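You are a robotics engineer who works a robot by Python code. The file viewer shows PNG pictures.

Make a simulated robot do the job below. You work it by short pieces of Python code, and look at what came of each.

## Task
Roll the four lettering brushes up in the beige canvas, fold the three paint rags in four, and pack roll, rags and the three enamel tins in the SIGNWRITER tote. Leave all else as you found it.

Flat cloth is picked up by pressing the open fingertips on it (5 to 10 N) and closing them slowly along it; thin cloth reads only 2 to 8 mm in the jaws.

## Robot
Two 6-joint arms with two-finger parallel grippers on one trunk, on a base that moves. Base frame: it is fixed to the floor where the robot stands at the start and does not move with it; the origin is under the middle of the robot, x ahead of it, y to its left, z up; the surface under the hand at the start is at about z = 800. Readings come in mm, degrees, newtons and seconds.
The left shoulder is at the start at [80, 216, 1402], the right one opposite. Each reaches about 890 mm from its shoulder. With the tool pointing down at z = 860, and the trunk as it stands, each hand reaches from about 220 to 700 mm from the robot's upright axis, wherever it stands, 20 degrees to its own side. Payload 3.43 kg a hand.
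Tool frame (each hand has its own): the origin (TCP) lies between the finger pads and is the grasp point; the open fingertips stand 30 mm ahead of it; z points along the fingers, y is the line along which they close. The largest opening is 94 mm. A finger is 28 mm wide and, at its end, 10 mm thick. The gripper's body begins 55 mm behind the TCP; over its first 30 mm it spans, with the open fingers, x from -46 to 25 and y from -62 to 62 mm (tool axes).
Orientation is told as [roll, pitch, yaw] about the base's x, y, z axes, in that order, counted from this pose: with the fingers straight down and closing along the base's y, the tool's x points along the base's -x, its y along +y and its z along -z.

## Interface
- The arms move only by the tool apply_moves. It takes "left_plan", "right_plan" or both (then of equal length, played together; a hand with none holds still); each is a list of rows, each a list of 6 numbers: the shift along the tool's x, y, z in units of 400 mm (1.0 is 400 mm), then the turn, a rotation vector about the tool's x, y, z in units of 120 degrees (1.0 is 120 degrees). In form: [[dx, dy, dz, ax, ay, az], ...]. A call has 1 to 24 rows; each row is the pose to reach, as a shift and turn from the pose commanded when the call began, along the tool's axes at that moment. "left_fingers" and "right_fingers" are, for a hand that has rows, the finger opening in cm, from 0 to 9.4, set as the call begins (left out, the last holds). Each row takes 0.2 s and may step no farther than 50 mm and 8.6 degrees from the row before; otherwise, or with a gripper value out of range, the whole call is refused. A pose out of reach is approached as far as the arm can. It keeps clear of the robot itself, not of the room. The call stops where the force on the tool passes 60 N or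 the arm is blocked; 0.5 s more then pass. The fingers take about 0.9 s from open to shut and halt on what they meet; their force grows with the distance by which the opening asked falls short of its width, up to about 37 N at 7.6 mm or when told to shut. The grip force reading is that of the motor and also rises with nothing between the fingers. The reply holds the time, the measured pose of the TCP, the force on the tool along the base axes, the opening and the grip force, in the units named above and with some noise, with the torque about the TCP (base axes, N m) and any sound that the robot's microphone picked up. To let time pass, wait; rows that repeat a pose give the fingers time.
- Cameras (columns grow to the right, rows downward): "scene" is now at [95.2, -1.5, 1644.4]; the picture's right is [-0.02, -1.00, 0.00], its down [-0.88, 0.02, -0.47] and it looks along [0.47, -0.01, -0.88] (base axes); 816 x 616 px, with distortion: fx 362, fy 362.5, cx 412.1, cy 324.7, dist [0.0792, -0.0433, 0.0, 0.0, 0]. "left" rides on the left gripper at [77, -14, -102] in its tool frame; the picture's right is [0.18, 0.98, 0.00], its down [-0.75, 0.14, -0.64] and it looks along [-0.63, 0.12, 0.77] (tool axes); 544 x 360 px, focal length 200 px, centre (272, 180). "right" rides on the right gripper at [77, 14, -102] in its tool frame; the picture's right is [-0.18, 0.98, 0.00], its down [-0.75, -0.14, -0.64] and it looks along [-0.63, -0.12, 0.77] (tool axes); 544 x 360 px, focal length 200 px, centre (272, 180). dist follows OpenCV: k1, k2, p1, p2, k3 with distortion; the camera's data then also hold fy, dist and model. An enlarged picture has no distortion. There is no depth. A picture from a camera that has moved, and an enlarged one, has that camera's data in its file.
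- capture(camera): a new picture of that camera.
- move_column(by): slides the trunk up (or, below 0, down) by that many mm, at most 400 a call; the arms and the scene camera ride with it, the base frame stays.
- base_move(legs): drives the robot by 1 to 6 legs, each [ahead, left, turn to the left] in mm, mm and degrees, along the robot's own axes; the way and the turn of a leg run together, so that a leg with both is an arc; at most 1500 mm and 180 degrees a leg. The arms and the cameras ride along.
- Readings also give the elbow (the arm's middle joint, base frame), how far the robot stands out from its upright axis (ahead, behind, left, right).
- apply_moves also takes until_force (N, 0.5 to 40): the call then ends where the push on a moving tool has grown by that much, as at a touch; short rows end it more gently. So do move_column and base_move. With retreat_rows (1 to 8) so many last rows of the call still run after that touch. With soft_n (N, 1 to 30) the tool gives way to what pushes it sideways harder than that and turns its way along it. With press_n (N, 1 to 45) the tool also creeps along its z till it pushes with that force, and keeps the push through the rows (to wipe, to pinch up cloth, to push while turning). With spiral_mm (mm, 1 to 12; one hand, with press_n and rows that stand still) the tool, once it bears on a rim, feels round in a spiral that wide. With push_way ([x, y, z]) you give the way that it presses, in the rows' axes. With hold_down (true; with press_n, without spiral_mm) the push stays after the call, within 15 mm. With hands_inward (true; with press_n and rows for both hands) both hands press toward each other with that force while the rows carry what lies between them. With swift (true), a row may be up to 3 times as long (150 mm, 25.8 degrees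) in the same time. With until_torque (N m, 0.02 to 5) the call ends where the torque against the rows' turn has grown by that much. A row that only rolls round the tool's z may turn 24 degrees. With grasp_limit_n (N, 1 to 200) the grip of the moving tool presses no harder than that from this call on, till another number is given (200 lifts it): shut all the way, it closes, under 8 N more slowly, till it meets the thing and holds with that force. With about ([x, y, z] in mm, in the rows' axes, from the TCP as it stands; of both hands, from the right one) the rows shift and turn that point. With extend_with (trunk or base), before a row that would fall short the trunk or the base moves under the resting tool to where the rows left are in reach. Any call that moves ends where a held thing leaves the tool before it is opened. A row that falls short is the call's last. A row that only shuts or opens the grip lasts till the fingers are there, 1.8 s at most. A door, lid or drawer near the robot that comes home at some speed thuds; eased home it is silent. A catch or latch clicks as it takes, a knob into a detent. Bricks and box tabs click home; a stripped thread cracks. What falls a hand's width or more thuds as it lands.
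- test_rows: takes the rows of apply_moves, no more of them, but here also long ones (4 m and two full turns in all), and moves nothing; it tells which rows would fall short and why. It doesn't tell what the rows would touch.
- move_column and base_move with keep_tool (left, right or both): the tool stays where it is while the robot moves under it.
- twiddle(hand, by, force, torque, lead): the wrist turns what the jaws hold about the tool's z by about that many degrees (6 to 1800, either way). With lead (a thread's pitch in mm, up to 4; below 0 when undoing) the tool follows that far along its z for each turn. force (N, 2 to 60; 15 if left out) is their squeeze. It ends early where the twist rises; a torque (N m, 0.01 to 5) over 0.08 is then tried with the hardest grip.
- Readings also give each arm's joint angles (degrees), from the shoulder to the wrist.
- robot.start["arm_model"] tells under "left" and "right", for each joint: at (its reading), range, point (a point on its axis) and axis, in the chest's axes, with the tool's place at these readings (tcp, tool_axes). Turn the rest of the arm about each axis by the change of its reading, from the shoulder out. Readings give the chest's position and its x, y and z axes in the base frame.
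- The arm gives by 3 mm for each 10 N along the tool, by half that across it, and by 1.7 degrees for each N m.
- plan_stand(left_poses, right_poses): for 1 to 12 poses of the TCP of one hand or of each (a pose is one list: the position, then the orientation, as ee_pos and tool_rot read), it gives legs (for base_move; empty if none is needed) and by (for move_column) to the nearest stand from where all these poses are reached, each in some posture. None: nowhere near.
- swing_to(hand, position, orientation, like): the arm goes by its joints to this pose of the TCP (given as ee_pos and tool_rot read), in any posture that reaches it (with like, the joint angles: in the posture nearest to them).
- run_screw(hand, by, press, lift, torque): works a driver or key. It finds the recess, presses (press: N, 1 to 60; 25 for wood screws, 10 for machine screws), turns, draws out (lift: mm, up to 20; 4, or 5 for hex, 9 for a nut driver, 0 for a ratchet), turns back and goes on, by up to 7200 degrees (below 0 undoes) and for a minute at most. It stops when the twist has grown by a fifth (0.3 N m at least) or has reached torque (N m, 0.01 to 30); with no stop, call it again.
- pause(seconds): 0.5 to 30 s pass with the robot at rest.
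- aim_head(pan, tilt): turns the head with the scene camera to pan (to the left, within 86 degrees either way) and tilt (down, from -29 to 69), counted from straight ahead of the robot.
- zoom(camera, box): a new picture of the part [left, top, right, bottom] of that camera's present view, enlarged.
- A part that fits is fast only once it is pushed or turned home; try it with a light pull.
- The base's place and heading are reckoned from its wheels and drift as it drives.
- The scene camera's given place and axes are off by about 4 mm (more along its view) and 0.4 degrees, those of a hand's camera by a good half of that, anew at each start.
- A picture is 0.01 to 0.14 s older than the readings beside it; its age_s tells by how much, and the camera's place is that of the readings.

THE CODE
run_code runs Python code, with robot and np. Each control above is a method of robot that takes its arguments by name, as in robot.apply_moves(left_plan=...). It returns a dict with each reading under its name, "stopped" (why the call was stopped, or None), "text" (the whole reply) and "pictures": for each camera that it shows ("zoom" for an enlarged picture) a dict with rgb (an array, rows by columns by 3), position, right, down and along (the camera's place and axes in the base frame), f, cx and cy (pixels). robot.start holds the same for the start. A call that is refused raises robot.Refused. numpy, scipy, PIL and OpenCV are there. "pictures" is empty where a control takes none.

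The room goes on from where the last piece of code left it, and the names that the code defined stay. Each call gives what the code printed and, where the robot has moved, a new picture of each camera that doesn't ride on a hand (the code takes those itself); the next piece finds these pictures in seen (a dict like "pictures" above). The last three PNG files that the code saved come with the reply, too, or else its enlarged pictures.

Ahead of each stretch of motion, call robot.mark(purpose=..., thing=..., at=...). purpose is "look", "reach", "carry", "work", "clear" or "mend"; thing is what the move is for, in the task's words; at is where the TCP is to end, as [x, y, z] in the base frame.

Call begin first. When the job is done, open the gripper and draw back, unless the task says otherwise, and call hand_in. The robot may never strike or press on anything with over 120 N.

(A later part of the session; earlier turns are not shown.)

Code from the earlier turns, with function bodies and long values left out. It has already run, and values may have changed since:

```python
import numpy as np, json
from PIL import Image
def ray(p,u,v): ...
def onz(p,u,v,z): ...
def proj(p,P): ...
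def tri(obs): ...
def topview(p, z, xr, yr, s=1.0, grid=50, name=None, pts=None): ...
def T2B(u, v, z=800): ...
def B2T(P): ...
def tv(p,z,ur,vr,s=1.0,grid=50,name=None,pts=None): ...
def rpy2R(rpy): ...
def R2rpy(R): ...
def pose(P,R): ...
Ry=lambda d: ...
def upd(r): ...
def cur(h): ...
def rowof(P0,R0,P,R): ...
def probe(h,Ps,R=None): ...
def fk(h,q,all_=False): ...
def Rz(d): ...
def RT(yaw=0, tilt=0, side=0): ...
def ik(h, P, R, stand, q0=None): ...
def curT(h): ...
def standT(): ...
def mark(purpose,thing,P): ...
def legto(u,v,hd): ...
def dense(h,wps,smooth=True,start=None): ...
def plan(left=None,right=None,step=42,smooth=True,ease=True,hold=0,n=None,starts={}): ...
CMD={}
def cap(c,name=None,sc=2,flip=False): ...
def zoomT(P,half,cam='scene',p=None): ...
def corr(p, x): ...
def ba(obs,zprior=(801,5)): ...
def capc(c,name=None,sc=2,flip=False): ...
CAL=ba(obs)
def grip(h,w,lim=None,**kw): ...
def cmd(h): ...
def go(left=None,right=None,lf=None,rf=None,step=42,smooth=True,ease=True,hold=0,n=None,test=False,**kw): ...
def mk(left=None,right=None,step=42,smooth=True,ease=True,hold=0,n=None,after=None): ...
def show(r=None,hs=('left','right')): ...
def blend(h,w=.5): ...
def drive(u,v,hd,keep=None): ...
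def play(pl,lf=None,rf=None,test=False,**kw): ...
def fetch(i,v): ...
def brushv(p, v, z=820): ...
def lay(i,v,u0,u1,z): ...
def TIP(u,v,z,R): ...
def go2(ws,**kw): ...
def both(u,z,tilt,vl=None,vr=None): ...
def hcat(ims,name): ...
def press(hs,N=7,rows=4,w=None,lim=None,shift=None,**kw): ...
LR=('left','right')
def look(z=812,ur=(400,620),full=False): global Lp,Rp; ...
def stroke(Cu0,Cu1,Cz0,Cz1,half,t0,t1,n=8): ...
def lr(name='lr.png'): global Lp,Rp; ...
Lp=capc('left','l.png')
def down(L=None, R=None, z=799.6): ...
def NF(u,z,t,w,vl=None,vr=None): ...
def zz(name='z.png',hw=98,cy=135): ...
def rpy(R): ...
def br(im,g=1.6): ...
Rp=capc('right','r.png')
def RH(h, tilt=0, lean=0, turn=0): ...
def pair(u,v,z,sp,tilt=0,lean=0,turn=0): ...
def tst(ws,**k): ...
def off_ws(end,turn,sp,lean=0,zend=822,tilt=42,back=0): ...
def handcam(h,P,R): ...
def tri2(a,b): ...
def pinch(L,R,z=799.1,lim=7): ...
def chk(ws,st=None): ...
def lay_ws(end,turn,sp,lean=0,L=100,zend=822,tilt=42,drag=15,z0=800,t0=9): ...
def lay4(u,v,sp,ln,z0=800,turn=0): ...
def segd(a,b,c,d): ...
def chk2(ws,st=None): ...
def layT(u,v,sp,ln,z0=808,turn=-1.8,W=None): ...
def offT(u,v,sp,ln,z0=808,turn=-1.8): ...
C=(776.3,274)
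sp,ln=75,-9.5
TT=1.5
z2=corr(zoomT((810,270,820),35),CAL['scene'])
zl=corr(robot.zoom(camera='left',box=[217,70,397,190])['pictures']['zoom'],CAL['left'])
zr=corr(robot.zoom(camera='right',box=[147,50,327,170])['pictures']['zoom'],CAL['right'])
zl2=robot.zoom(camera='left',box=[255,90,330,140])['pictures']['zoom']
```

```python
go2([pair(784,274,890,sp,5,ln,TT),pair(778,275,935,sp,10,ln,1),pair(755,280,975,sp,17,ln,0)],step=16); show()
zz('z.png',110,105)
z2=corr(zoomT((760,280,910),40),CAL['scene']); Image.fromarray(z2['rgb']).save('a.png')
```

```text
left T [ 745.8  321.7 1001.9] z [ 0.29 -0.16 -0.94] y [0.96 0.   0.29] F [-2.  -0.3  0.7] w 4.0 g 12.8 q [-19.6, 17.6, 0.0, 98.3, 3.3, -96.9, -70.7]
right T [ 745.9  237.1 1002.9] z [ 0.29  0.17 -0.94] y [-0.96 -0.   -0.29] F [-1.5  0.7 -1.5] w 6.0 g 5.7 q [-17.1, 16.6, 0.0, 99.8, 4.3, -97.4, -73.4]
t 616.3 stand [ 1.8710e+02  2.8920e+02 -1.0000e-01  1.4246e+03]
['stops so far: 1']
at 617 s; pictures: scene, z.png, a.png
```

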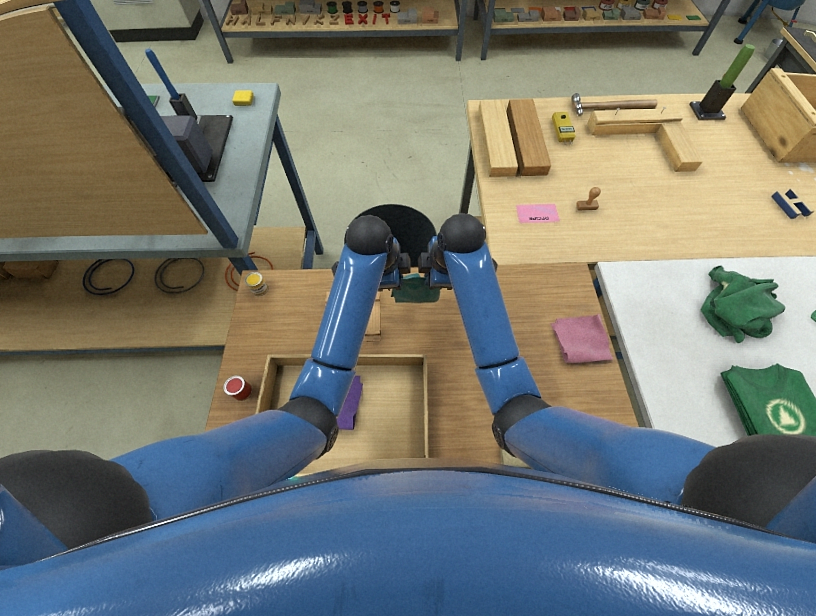

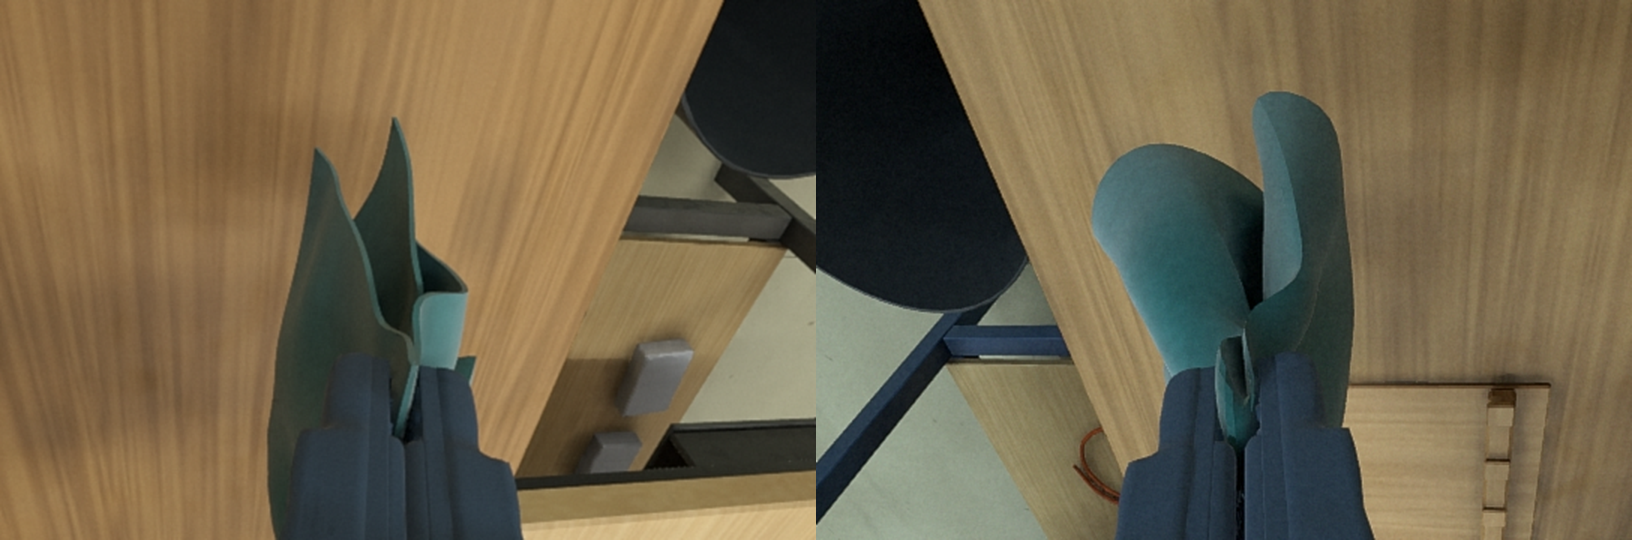

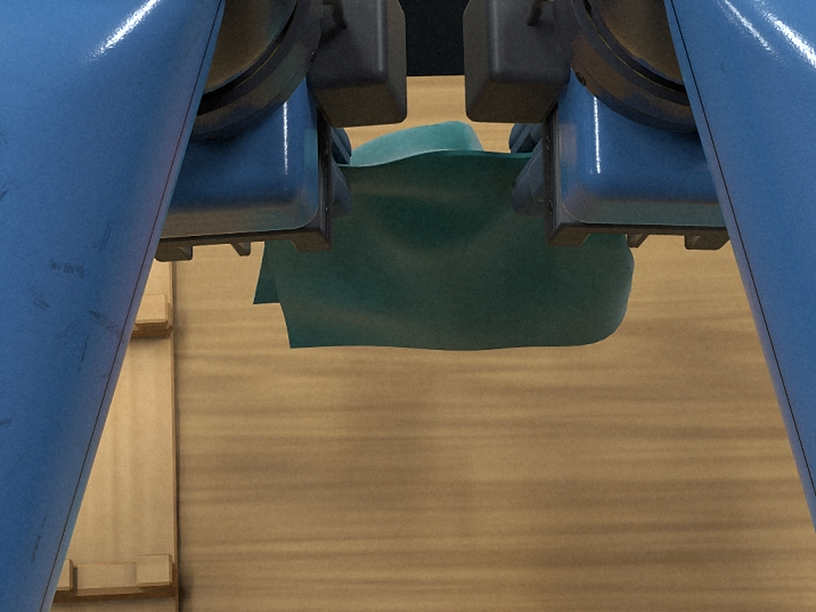

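```python
ws=[pair(705,286,995,sp,21,ln,-1),pair(650,290,1002,sp,24,ln,-1.8)]
chk2(ws)
t=tst(ws,hold=2); print(t)
if t.startswith('every'):
    go2(ws,step=24)
    drive(104,348,0); show(); lr('c.png')
    hcat([tv(p,862,(330,660),(220,660),1.8,50) for p in (Lp,Rp)],'b.png')
    z=corr(zoomT((500,400,830),100),CAL['scene']); Image.fromarray(z['rgb']).save('a.png')
```

```text
-21 el 113 w  -99 r  -71 e   0 |  -21 el 114 w  -99 r  -69 e   0 |  foreL-handR 155 foreR-handL 157 fore-fore 158
 -25 el 125 w  -99 r  -69 e   0 |  -27 el 125 w  -99 r  -65 e   0 |  foreL-handR 150 foreR-handL 150 fore-fore 152
every row is in reach
left T [ 555.7  393.5 1029.3] z [ 0.4  -0.18 -0.9 ] y [ 0.91 -0.03  0.41] F [-1.1 -0.6  2.3] w 4.0 g 13.5 q [-25.1, 0.5, 0.0, 124.4, -0.6, -99.2, -68.9]
right T [ 554.3  308.9 1030. ] z [ 0.41  0.15 -0.9 ] y [-0.91  0.03 -0.41] F [-1.4 -0.2 -0.3] w 6.0 g 5.6 q [-26.6, 0.6, 0.0, 124.4, -2.8, -99.6, -64.5]
t 620.9 stand [1.0030e+02 3.4890e+02 3.0000e-01 1.4246e+03]
['stops so far: 1']
at 621 s; pictures: scene, c.png, b.png, a.png
```

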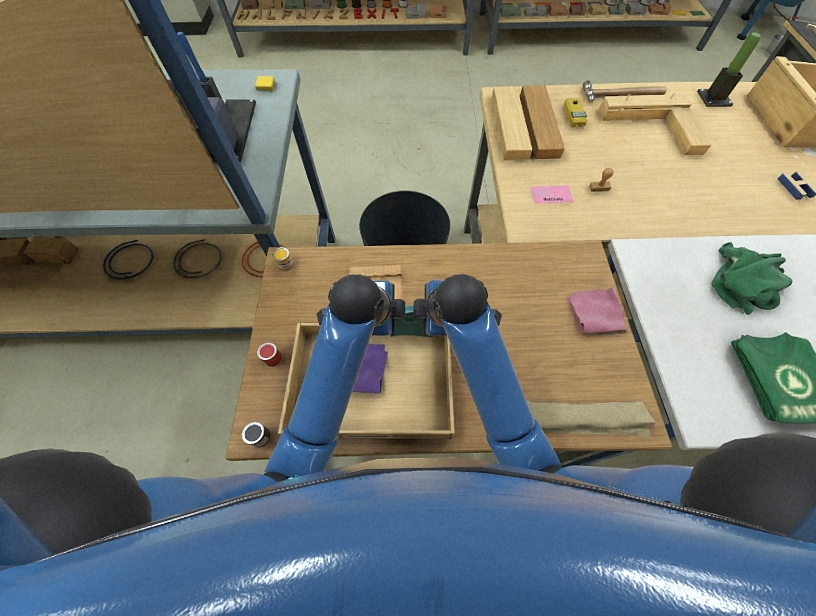

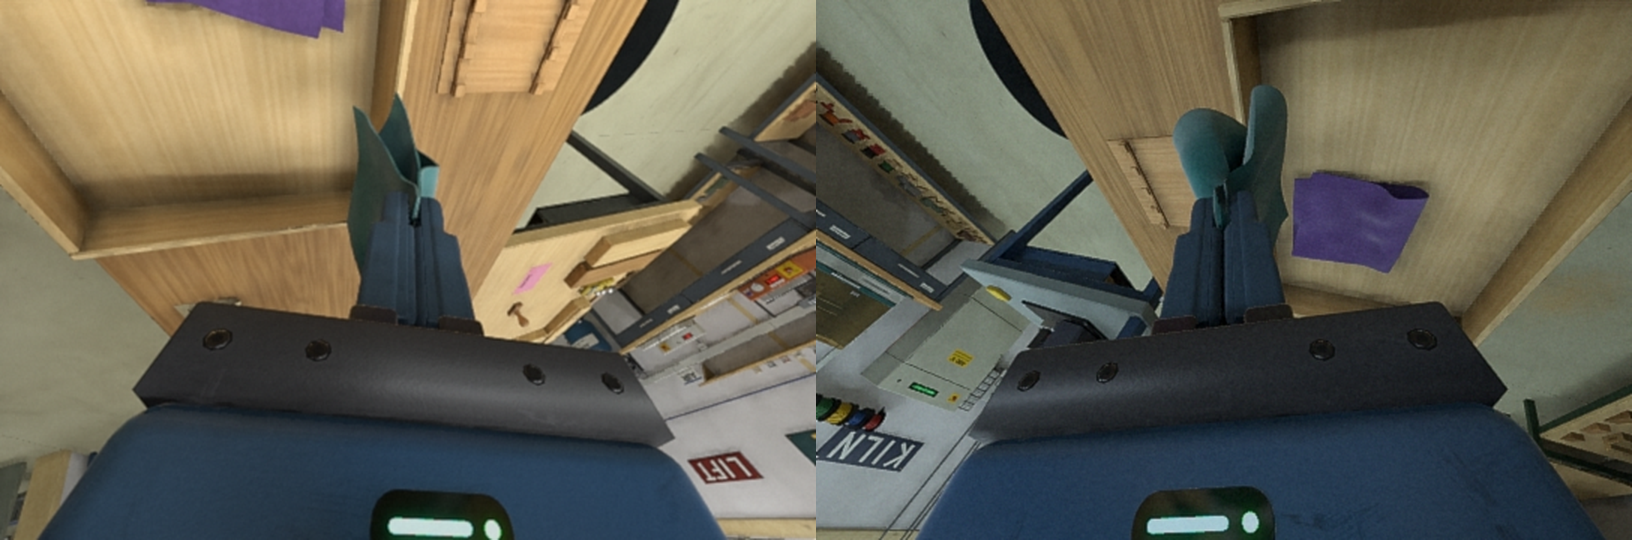

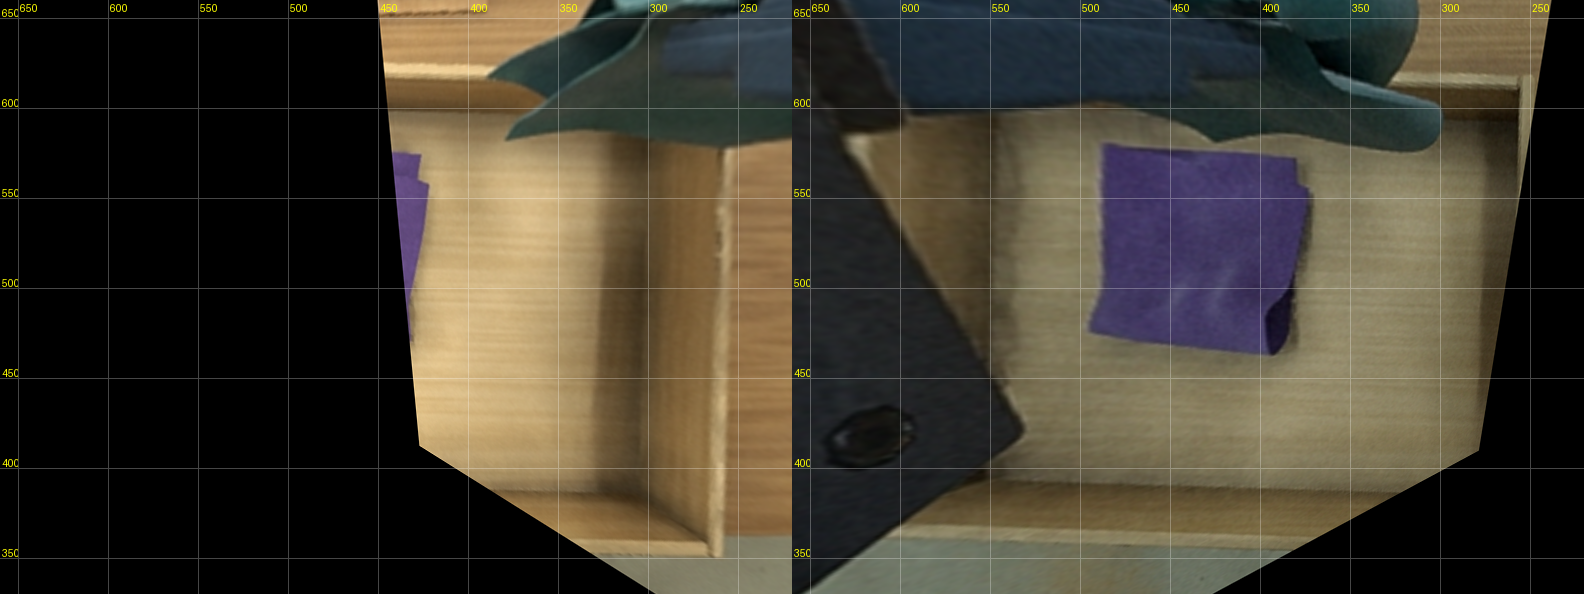

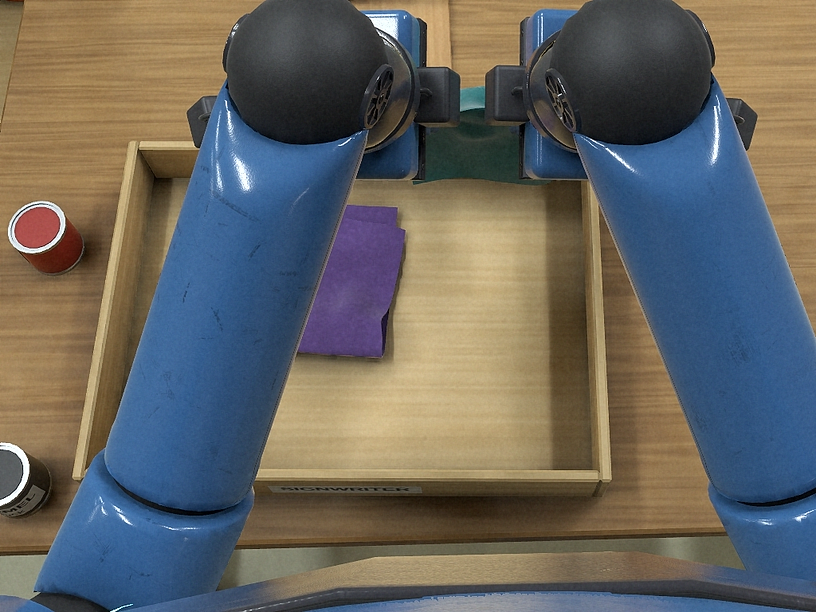

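```python
def onzT(p,px,py,z): 
    P=np.array(onz(p,px,py,z)); return P
for zc in (885,895,905):
    print(zc,'L near corner',np.round(onzT(Lp,355/1.5,106/1.5,zc)),'scene',np.round(onzT(z,413,183,zc)),'L 2nd',np.round(onzT(Lp,396/1.5,93/1.5,zc)),'R flare',np.round(onzT(Rp,(1175-816)/1.5,130/1.5,zc)),'R near',np.round(onzT(Rp,(1270-816)/1.5,86/1.5,zc)))
```

```text
885 L near corner [670. 189. 885.] scene [668. 198. 885.] L 2nd [701. 188. 885.] R flare [735.  93. 885.] R near [642.  95. 885.]
895 L near corner [668. 194. 895.] scene [663. 199. 895.] L 2nd [699. 193. 895.] R flare [726.  91. 895.] R near [638.  93. 895.]
905 L near corner [667. 199. 905.] scene [658. 200. 905.] L 2nd [696. 198. 905.] R flare [718.  89. 905.] R near [633.  90. 905.]
at 621 s; pictures: none, as the robot has not moved
```

```python
E=(468,352)
W=((62,178,18),(52,152,15),(74,126,18),(99,110,24),(85,90,30),(55,66,34),(22,43,35),(0,30,35))
w=layT(*E,sp,ln,W=W)
def offT2(u,v,sp,ln,z0=808,turn=-1.8,t=35):
    d=Rz(turn)@np.array([1.,0,0])
    return [pair(u+d[0]*s,v+d[1]*s,z0+z,sp,tt,ln,turn) for s,z,tt in ((-13,39,t),(-25,58,t-1),(-26,94,t-6))]
o=offT2(*E,sp,ln)
chk2(w+o)
t=tst(w+o,hold=2,step=40,ease=False); print(t)
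if t.startswith('every'):
    go2(w[:4],step=17); lr('a.png'); go2(w[4:],step=16); show(); lr('b.png'); zz('z.png',110,125)
```

```text
-26 el 125 w -103 r  -67 e   0 |  -27 el 126 w -103 r  -62 e   0 |  foreL-handR 151 foreR-handL 151 fore-fore 154
 -26 el 122 w -102 r  -66 e   0 |  -27 el 123 w -102 r  -62 e   0 |  foreL-handR 150 foreR-handL 151 fore-fore 152
 -25 el 117 w  -93 r  -68 e   0 |  -26 el 117 w  -93 r  -63 e   0 |  foreL-handR 154 foreR-handL 152 fore-fore 155
 -25 el 113 w  -83 r  -69 e   0 |  -26 el 113 w  -84 r  -64 e   0 |  foreL-handR 150 foreR-handL 150 fore-fore 152
 -28 el 113 w  -72 r  -67 e   0 |  -29 el 113 w  -73 r  -61 e   0 |  foreL-handR 152 foreR-handL 151 fore-fore 153
 -32 el 113 w  -62 r  -61 e   0 |  -34 el 113 w  -64 r  -54 e   0 |  foreL-handR 151 foreR-handL 151 fore-fore 153
 -37 el 112 w  -57 r  -55 e   0 |  -40 el 111 w  -59 r  -47 e   0 |  foreL-handR 148 foreR-handL 147 fore-fore 150
 -40 el 111 w  -55 r  -50 e   0 |  -44 el 111 w  -57 r  -41 e   0 |  foreL-handR 150 foreR-handL 151 fore-fore 153
 -43 el 114 w  -56 r  -47 e   0 |  -46 el 113 w  -59 r  -38 e   0 |  foreL-handR 149 foreR-handL 148 fore-fore 150
 -44 el 119 w  -61 r  -47 e   0 |  -48 el 118 w  -64 r  -38 e   0 |  foreL-handR 156 foreR-handL 155 fore-fore 158
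 -41 el 126 w  -73 r  -53 e   0 |  -45 el 125 w  -74 r  -45 e   0 |  foreL-handR 150 foreR-handL 149 fore-fore 152
every row is in reach
left T [452.9 394.6 861.9] z [ 0.56 -0.18 -0.81] y [ 0.82 -0.03  0.57] F [-1.8 -0.5  0.4] w 4.0 g 13.2 q [-40.9, -23.7, 0.0, 111.3, -16.5, -54.9, -48.3]
right T [449.7 310.4 862.4] z [ 0.58  0.15 -0.8 ] y [-0.82  0.02 -0.58] F [-1.7  1.2  0.7] w 5.8 g 5.8 q [-44.8, -23.0, 0.0, 110.8, -21.0, -57.1, -39.9]
t 627.1 stand [1.0060e+02 3.4860e+02 3.0000e-01 1.4246e+03]
['stops so far: 1']
at 627 s; pictures: scene, a.png, b.png, z.png
```

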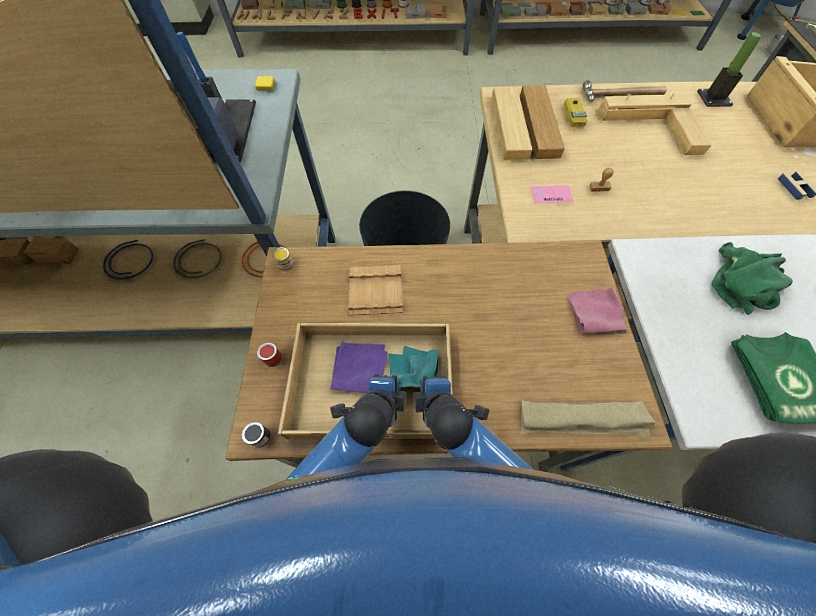

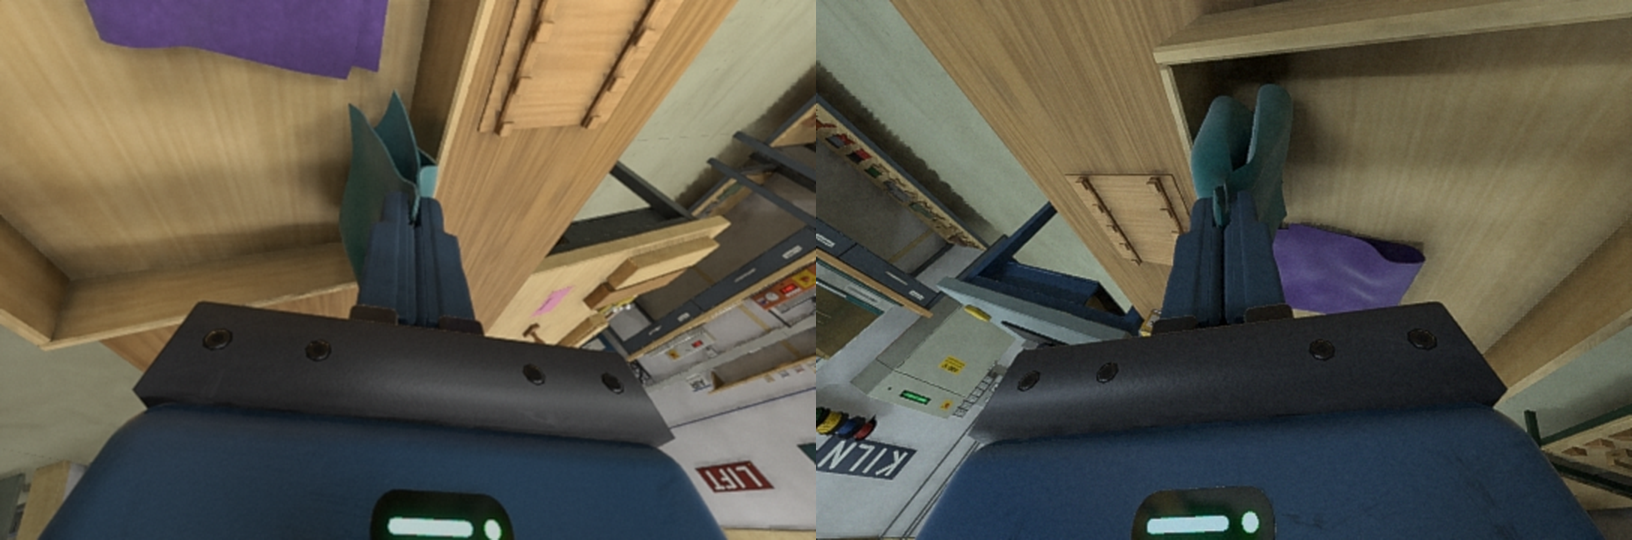

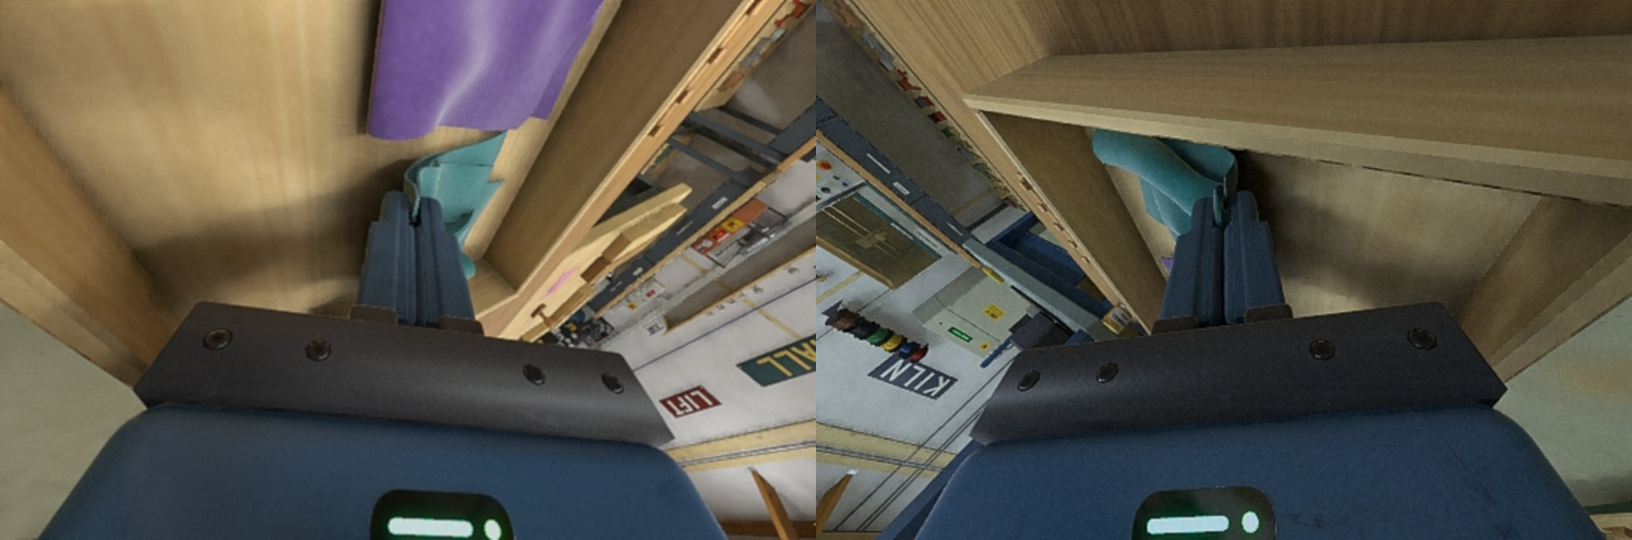

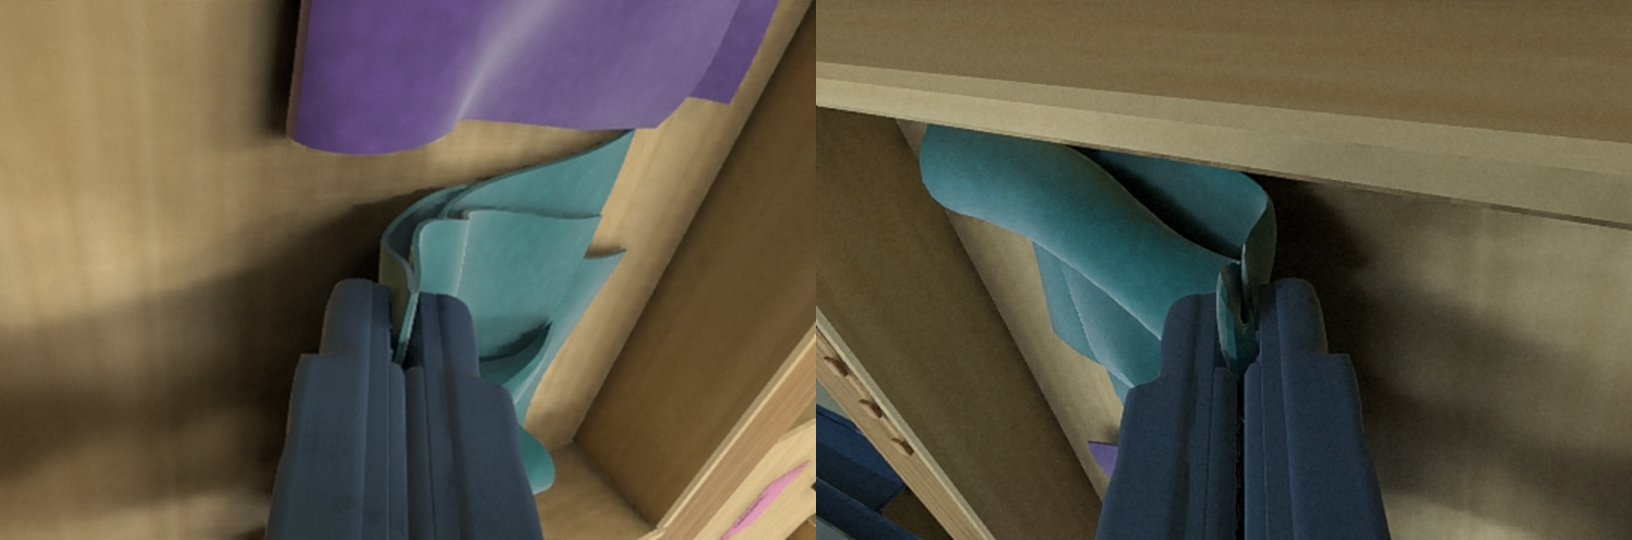

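```python
z=corr(zoomT((520,360,815),35),CAL['scene']); tv(z,812,(430,630),(250,460),4.5,50,'a.png')
```

```text
at 627 s; pictures: a.png
```

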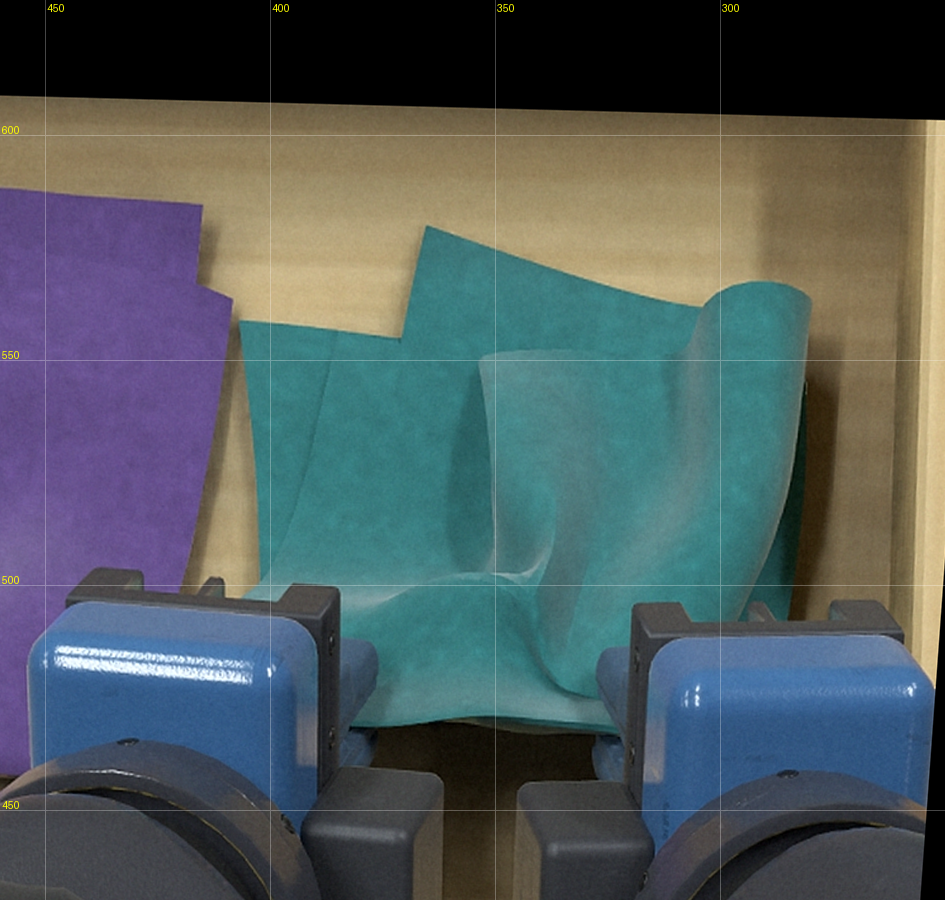

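```python
mark('clear','teal paint rag',o[-1][0][0])
go([cmd('left')],[cmd('right')],lf=24,rf=24,n=1,hold=1,grasp_limit_n=200)
go2(o,step=16,ease=False); show()
z=corr(zoomT((510,400,815),50),CAL['scene']); tv(z,812,(410,630),(250,560),3.5,50,'a.png')
lr('b.png')
```

```text
left T [428.6 396.6 927.8] z [ 0.48 -0.19 -0.86] y [ 0.87 -0.03  0.49] F [-1.   0.3  0.5] w 24.0 g 0.1 q [-41.4, -25.5, 0.0, 126.2, -10.6, -71.7, -52.5]
right T [425.9 310.7 927.6] z [ 0.48  0.15 -0.86] y [-0.88  0.03 -0.48] F [ 0.5 -0.   0.3] w 23.8 g 0.0 q [-45.6, -24.0, 0.0, 125.4, -14.3, -74.7, -44.6]
t 629.8 stand [1.0060e+02 3.4860e+02 3.0000e-01 1.4246e+03]
['stops so far: 1']
at 630 s; pictures: scene, a.png, b.png
```

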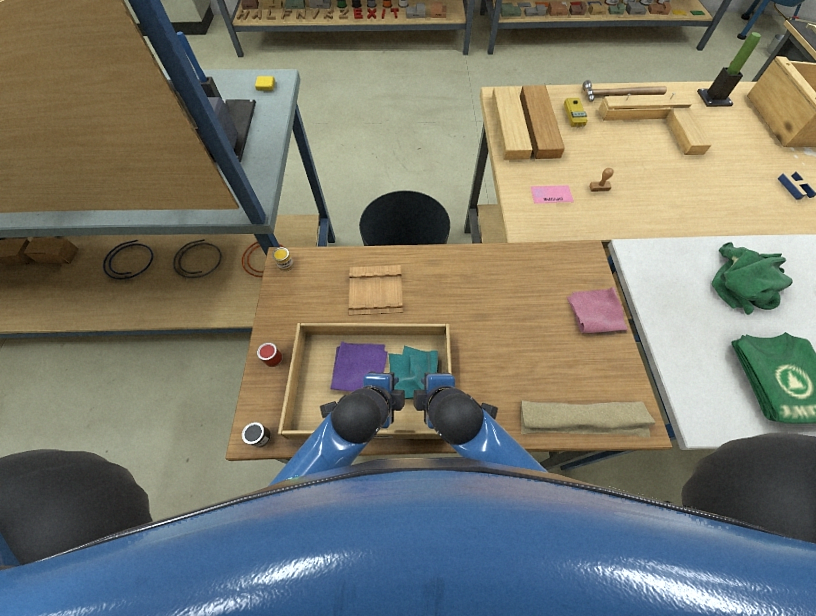

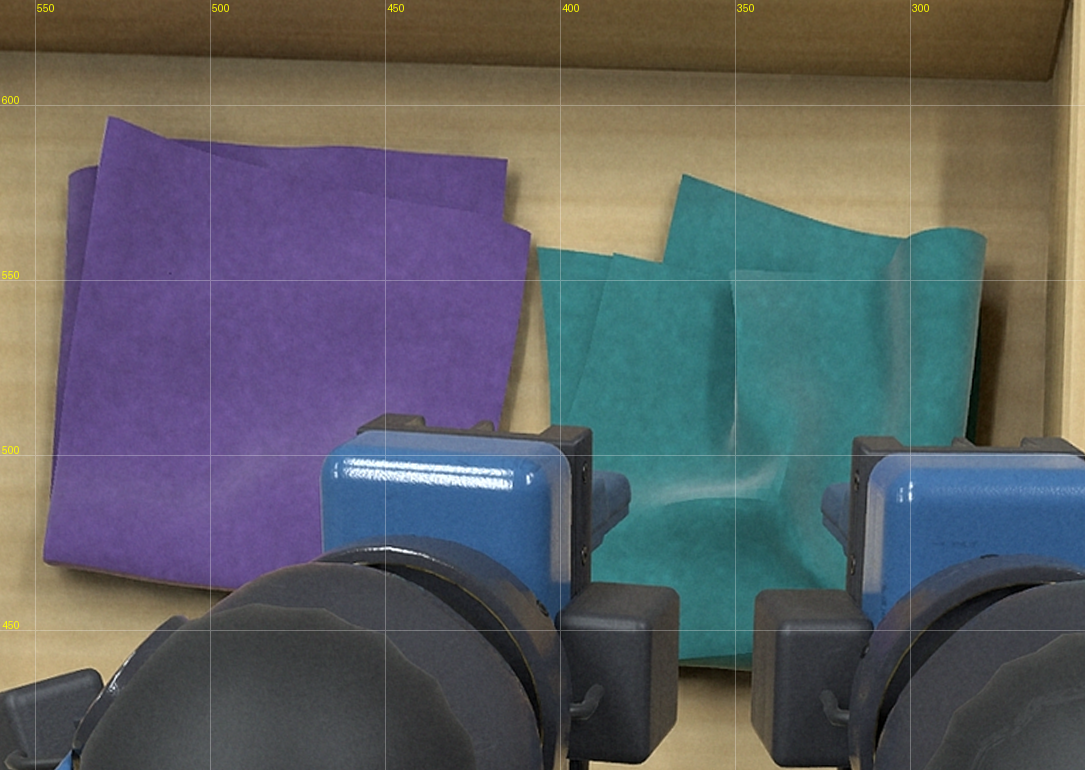

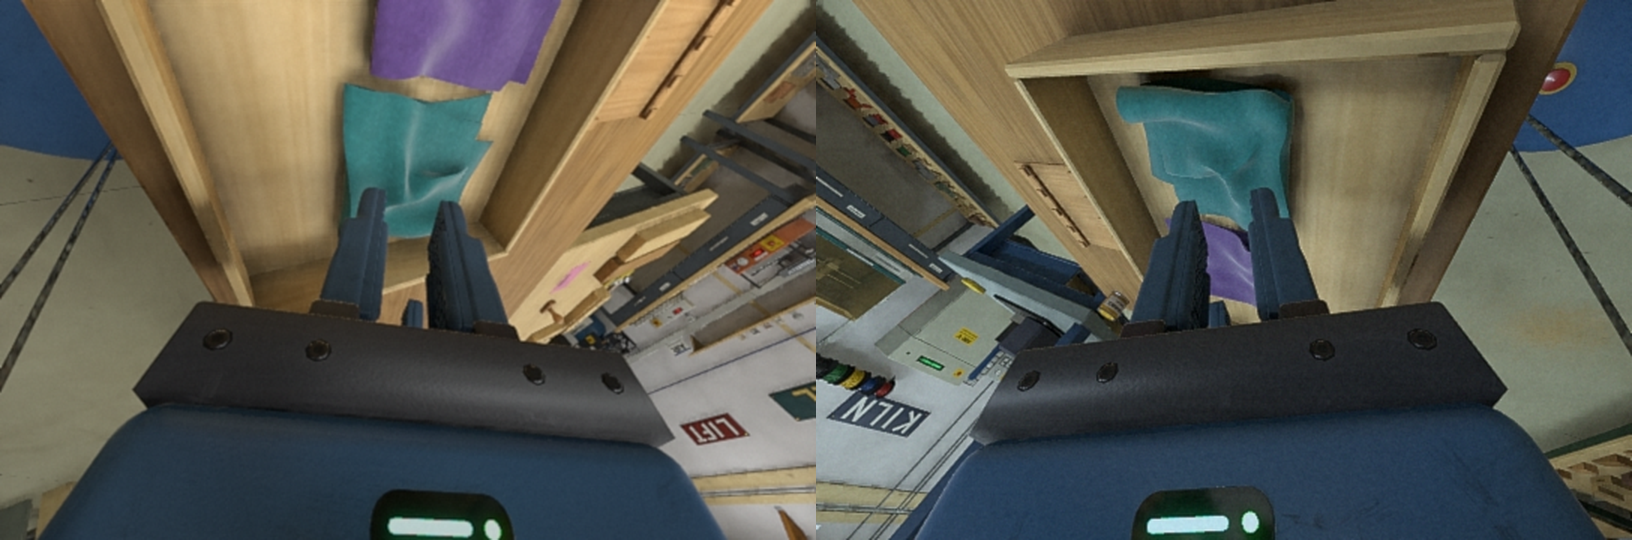

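```python
for st in [(100,70,0,1424.6),(110,60,0,1424.6),(85,20,0,1424.6),(75,-20,0,1424.6)]:
    print(st); chk2([pair(635,-158,802,75,0,-9.5,2),pair(640,-158,930,75,8,-9.5,2)],st)
```

```text
(100, 70, 0, 1424.6)
 -39 el  12 w  -54 r  -53 e  15 |   11 el  67 w  -88 r -103 e   0 |  foreL-handR 165 foreR-handL 157 fore-fore 159
 -41 el  62 w  -85 r  -48 e   0 |   12 el  95 w -104 r -101 e   0 |  foreL-handR 153 foreR-handL 146 fore-fore 150
(110, 60, 0, 1424.6)
 -39 el  12 w  -55 r  -54 e   5 |   10 el  70 w  -89 r -102 e   0 |  foreL-handR 154 foreR-handL 149 fore-fore 151
 -41 el  67 w  -88 r  -48 e   0 |   11 el  98 w -105 r -100 e   0 |  foreL-handR 152 foreR-handL 147 fore-fore 150
(85, 20, 0, 1424.6)
 -34 el  12 w  -56 r  -59 e   3 |    5 el  65 w  -86 r  -97 e   0 |  foreL-handR 158 foreR-handL 159 fore-fore 160
 -36 el  68 w  -88 r  -53 e   0 |    5 el  94 w -103 r  -95 e   0 |  foreL-handR 148 foreR-handL 149 fore-fore 150
(75, -20, 0, 1424.6)
 -30 el  29 w  -65 r  -61 e   0 |   -0 el  62 w  -85 r  -93 e   0 |  foreL-handR 153 foreR-handL 153 fore-fore 156
 -32 el  73 w  -90 r  -57 e   0 |   -0 el  92 w -101 r  -90 e   0 |  foreL-handR 149 foreR-handL 146 fore-fore 150
at 630 s; pictures: none, as the robot has not moved
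```

```python
mark('reach','pink paint rag',(638,-118,835))
drive(138,52,0); print(standT())
z3=corr(zoomT((675,-150,810),35),CAL['scene'])
z4=corr(zoomT((400,-50,810),70),CAL['scene'])
hcat([tv(z3,808,(570,780),(-250,-50),3.6,50),tv(z4,815,(300,510),(-230,130),2.3,50)],'a.png')
ws=[pair(570,-75,885,76,14,-9.5,1),pair(628,-148,862,76,3,-9.5,2),pair(636,-158,842,76,0,-9.5,2)]
chk2(ws+[pair(638,-158,802,75,0,-9.5,2)])
t=tst(ws,hold=2); print(t)
if t.startswith('every'):
    go2(ws,lf=56,rf=56); show(); zz('z.png',120,130)
    zl=corr(robot.zoom(camera='left',box=[157,50,397,210])['pictures']['zoom'],CAL['left']); zr=corr(robot.zoom(camera='right',box=[147,50,387,210])['pictures']['zoom'],CAL['right'])
    hcat([tv(p,808,(580,770),(-240,-70),4.3,10) for p in (zl,zr)],'b.png')
```

```text
(np.float64(138.90616105582833), np.float64(48.15068453025652), np.float64(-0.3999999999999986), 1424.6)
 -41 el  98 w  -87 r  -49 e   0 |   -3 el 114 w  -91 r  -88 e   0 |  foreL-handR 157 foreR-handL 156 fore-fore 159
 -40 el  65 w  -83 r  -48 e   0 |    8 el  93 w  -99 r  -99 e   0 |  foreL-handR 154 foreR-handL 152 fore-fore 154
 -39 el  53 w  -79 r  -49 e   0 |    9 el  85 w  -98 r -100 e   0 |  foreL-handR 158 foreR-handL 156 fore-fore 158
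 -39 el  38 w  -68 r  -51 e   0 |    8 el  77 w  -90 r -101 e   0 |  foreL-handR 150 foreR-handL 149 fore-fore 150
every row is in reach
left T [ 634.8 -113.9  872. ] z [ 0.01 -0.17 -0.99] y [1.   0.03 0.  ] F [1.2 1.5 2.2] w 55.9 g 0.1 q [-39.5, 32.3, 0.0, 52.9, 7.3, -78.9, -49.3]
right T [ 637.3 -200.3  872.1] z [-0.    0.17 -0.99] y [-1.   -0.04 -0.  ] F [-1.1  0.1 -0.8] w 55.9 g 0.2 q [8.9, 11.1, 0.0, 85.3, 9.6, -98.1, -100.1]
t 634.5 stand [ 1.3890e+02  4.8400e+01 -4.0000e-01  1.4246e+03]
['stops so far: 1']
at 634 s; pictures: scene, a.png, z.png, b.png
```

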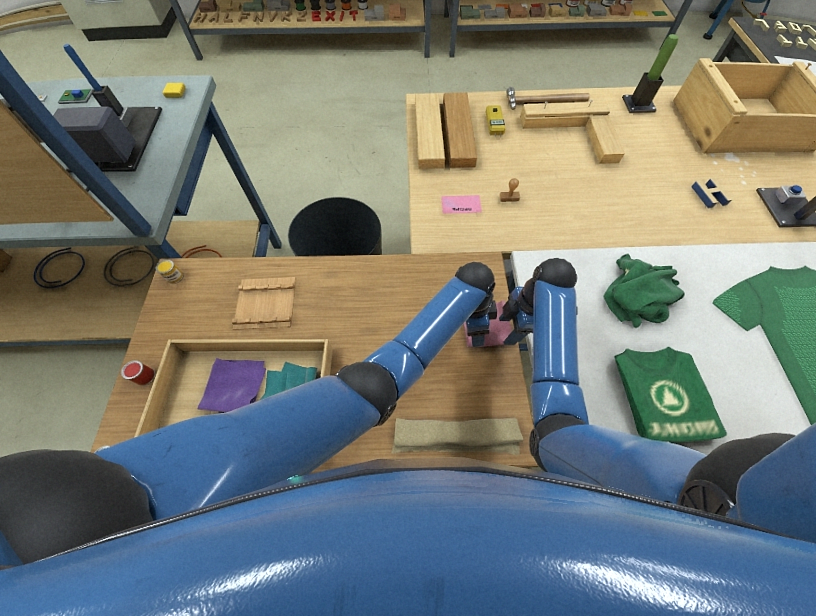

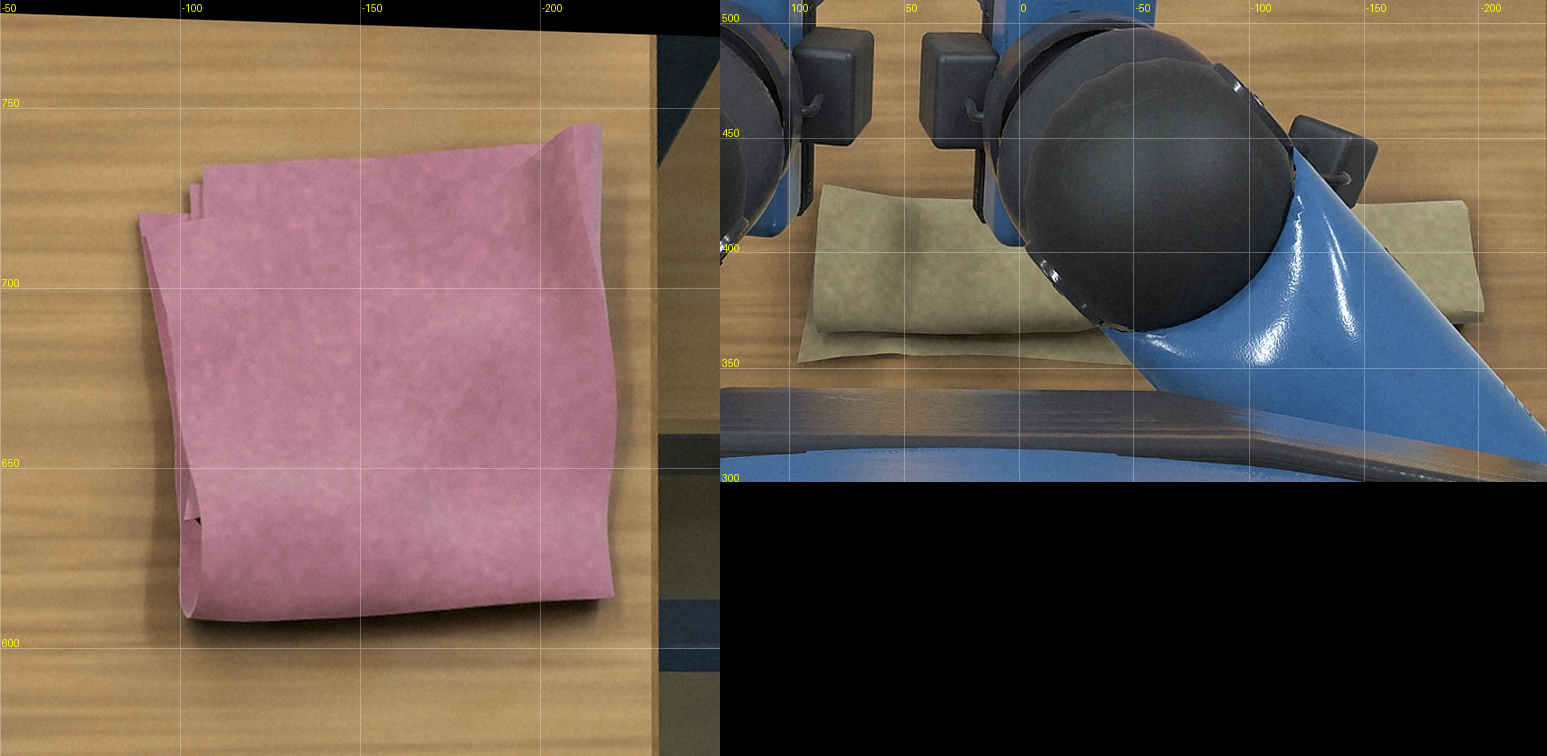

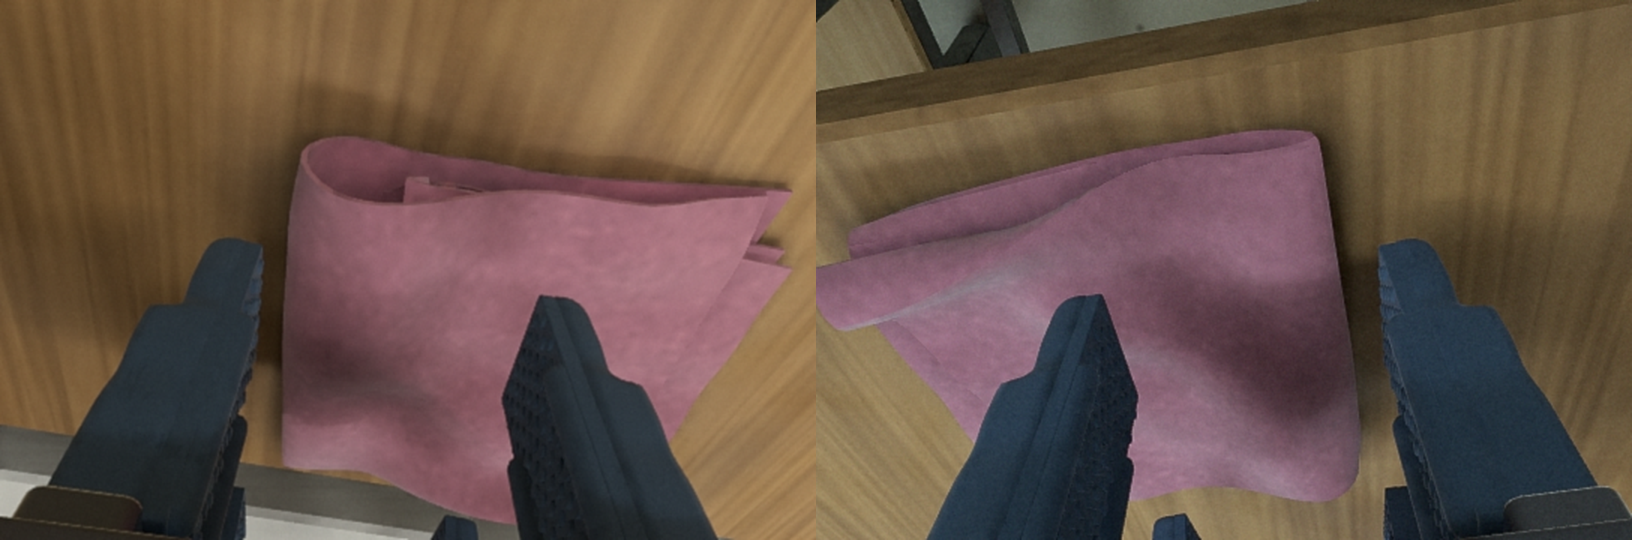

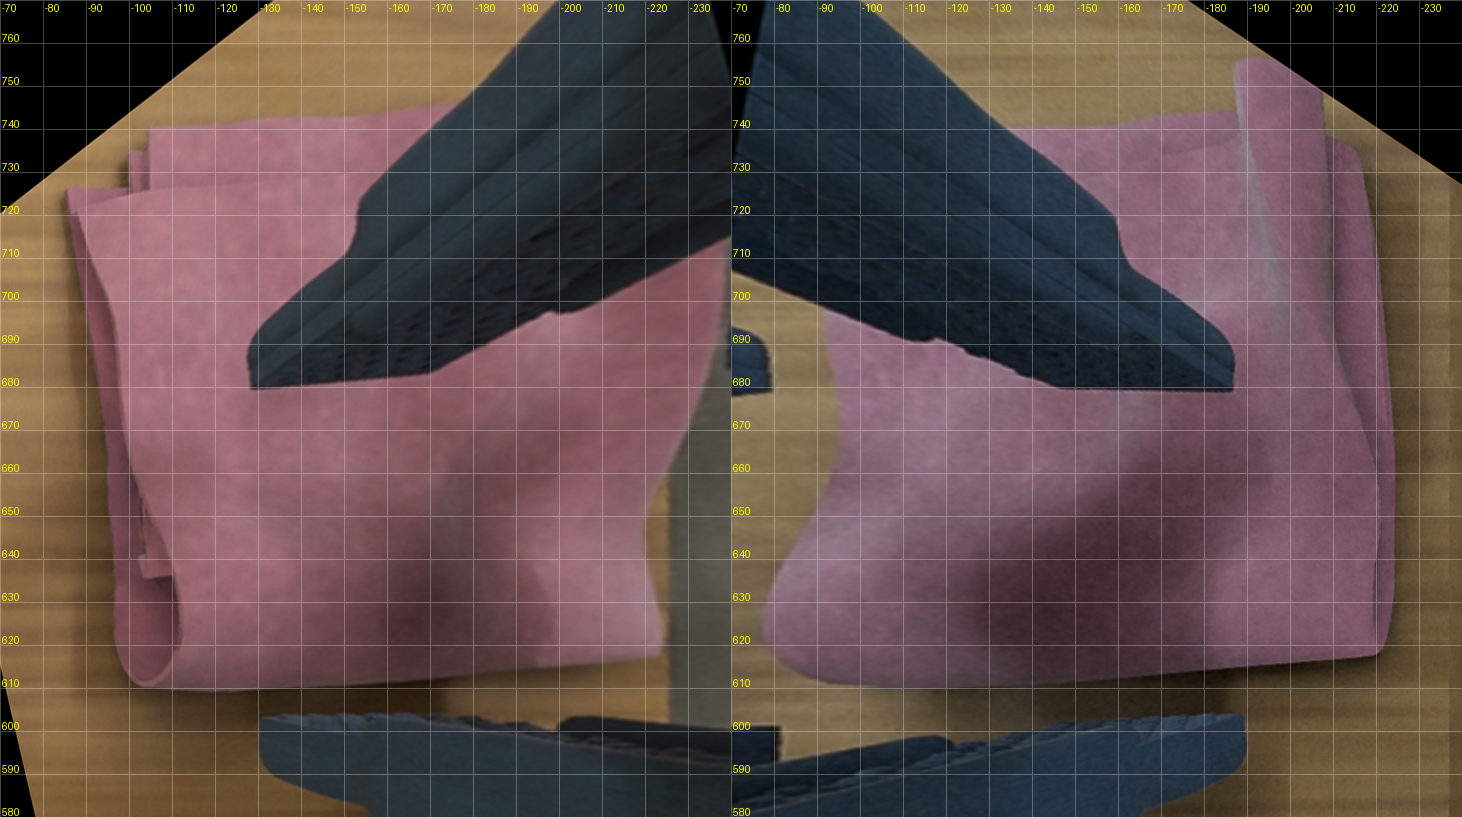

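```python
C=(634.6,-158.5); TT=0
go2([pair(*C,z,sp,0,ln,TT) for z in (824,808,801.3)],lf=59,rf=46,step=10,ease=False,smooth=False); show()
zz('a.png',110,125)
grip(LR,14,7); zz('b.png',110,125); grip(LR,0,200); CMD.clear(); show()
zz('z.png',110,125)
```

```text
left T [ 635.1 -116.5  835.2] z [ 0.01 -0.17 -0.99] y [1.   0.   0.01] F [-0.9 -0.3  9. ] w 58.8 g 0.1 q [-39.7, 36.3, 0.0, 38.7, 7.6, -68.7, -52.4]
right T [ 634.6 -200.5  834.3] z [ 0.    0.16 -0.99] y [-1.  0. -0.] F [-0.7 -1.1  5.2] w 45.9 g 0.1 q [9.0, 11.0, 0.0, 78.3, 9.3, -90.7, -99.2]
t 636.0 stand [ 1.3880e+02  4.8300e+01 -4.0000e-01  1.4249e+03]
['stops so far: 1']
left T [ 635.7 -116.8  835.7] z [ 0.01 -0.17 -0.99] y [ 1.   -0.    0.01] F [ 2.3 -1.9  7.7] w 8.8 g 28.4 q [-39.6, 36.3, 0.0, 38.8, 7.7, -68.8, -52.5]
right T [ 634.3 -199.8  834.6] z [ 0.01  0.16 -0.99] y [-1.    0.   -0.01] F [-3.6  1.3  8.3] w 10.7 g 35.9 q [8.9, 10.8, 0.0, 78.7, 9.3, -90.8, -99.1]
t 641.2 stand [ 1.3890e+02  4.8400e+01 -4.0000e-01  1.4247e+03]
['stops so far: 1']
at 641 s; pictures: scene, a.png, b.png, z.png
```

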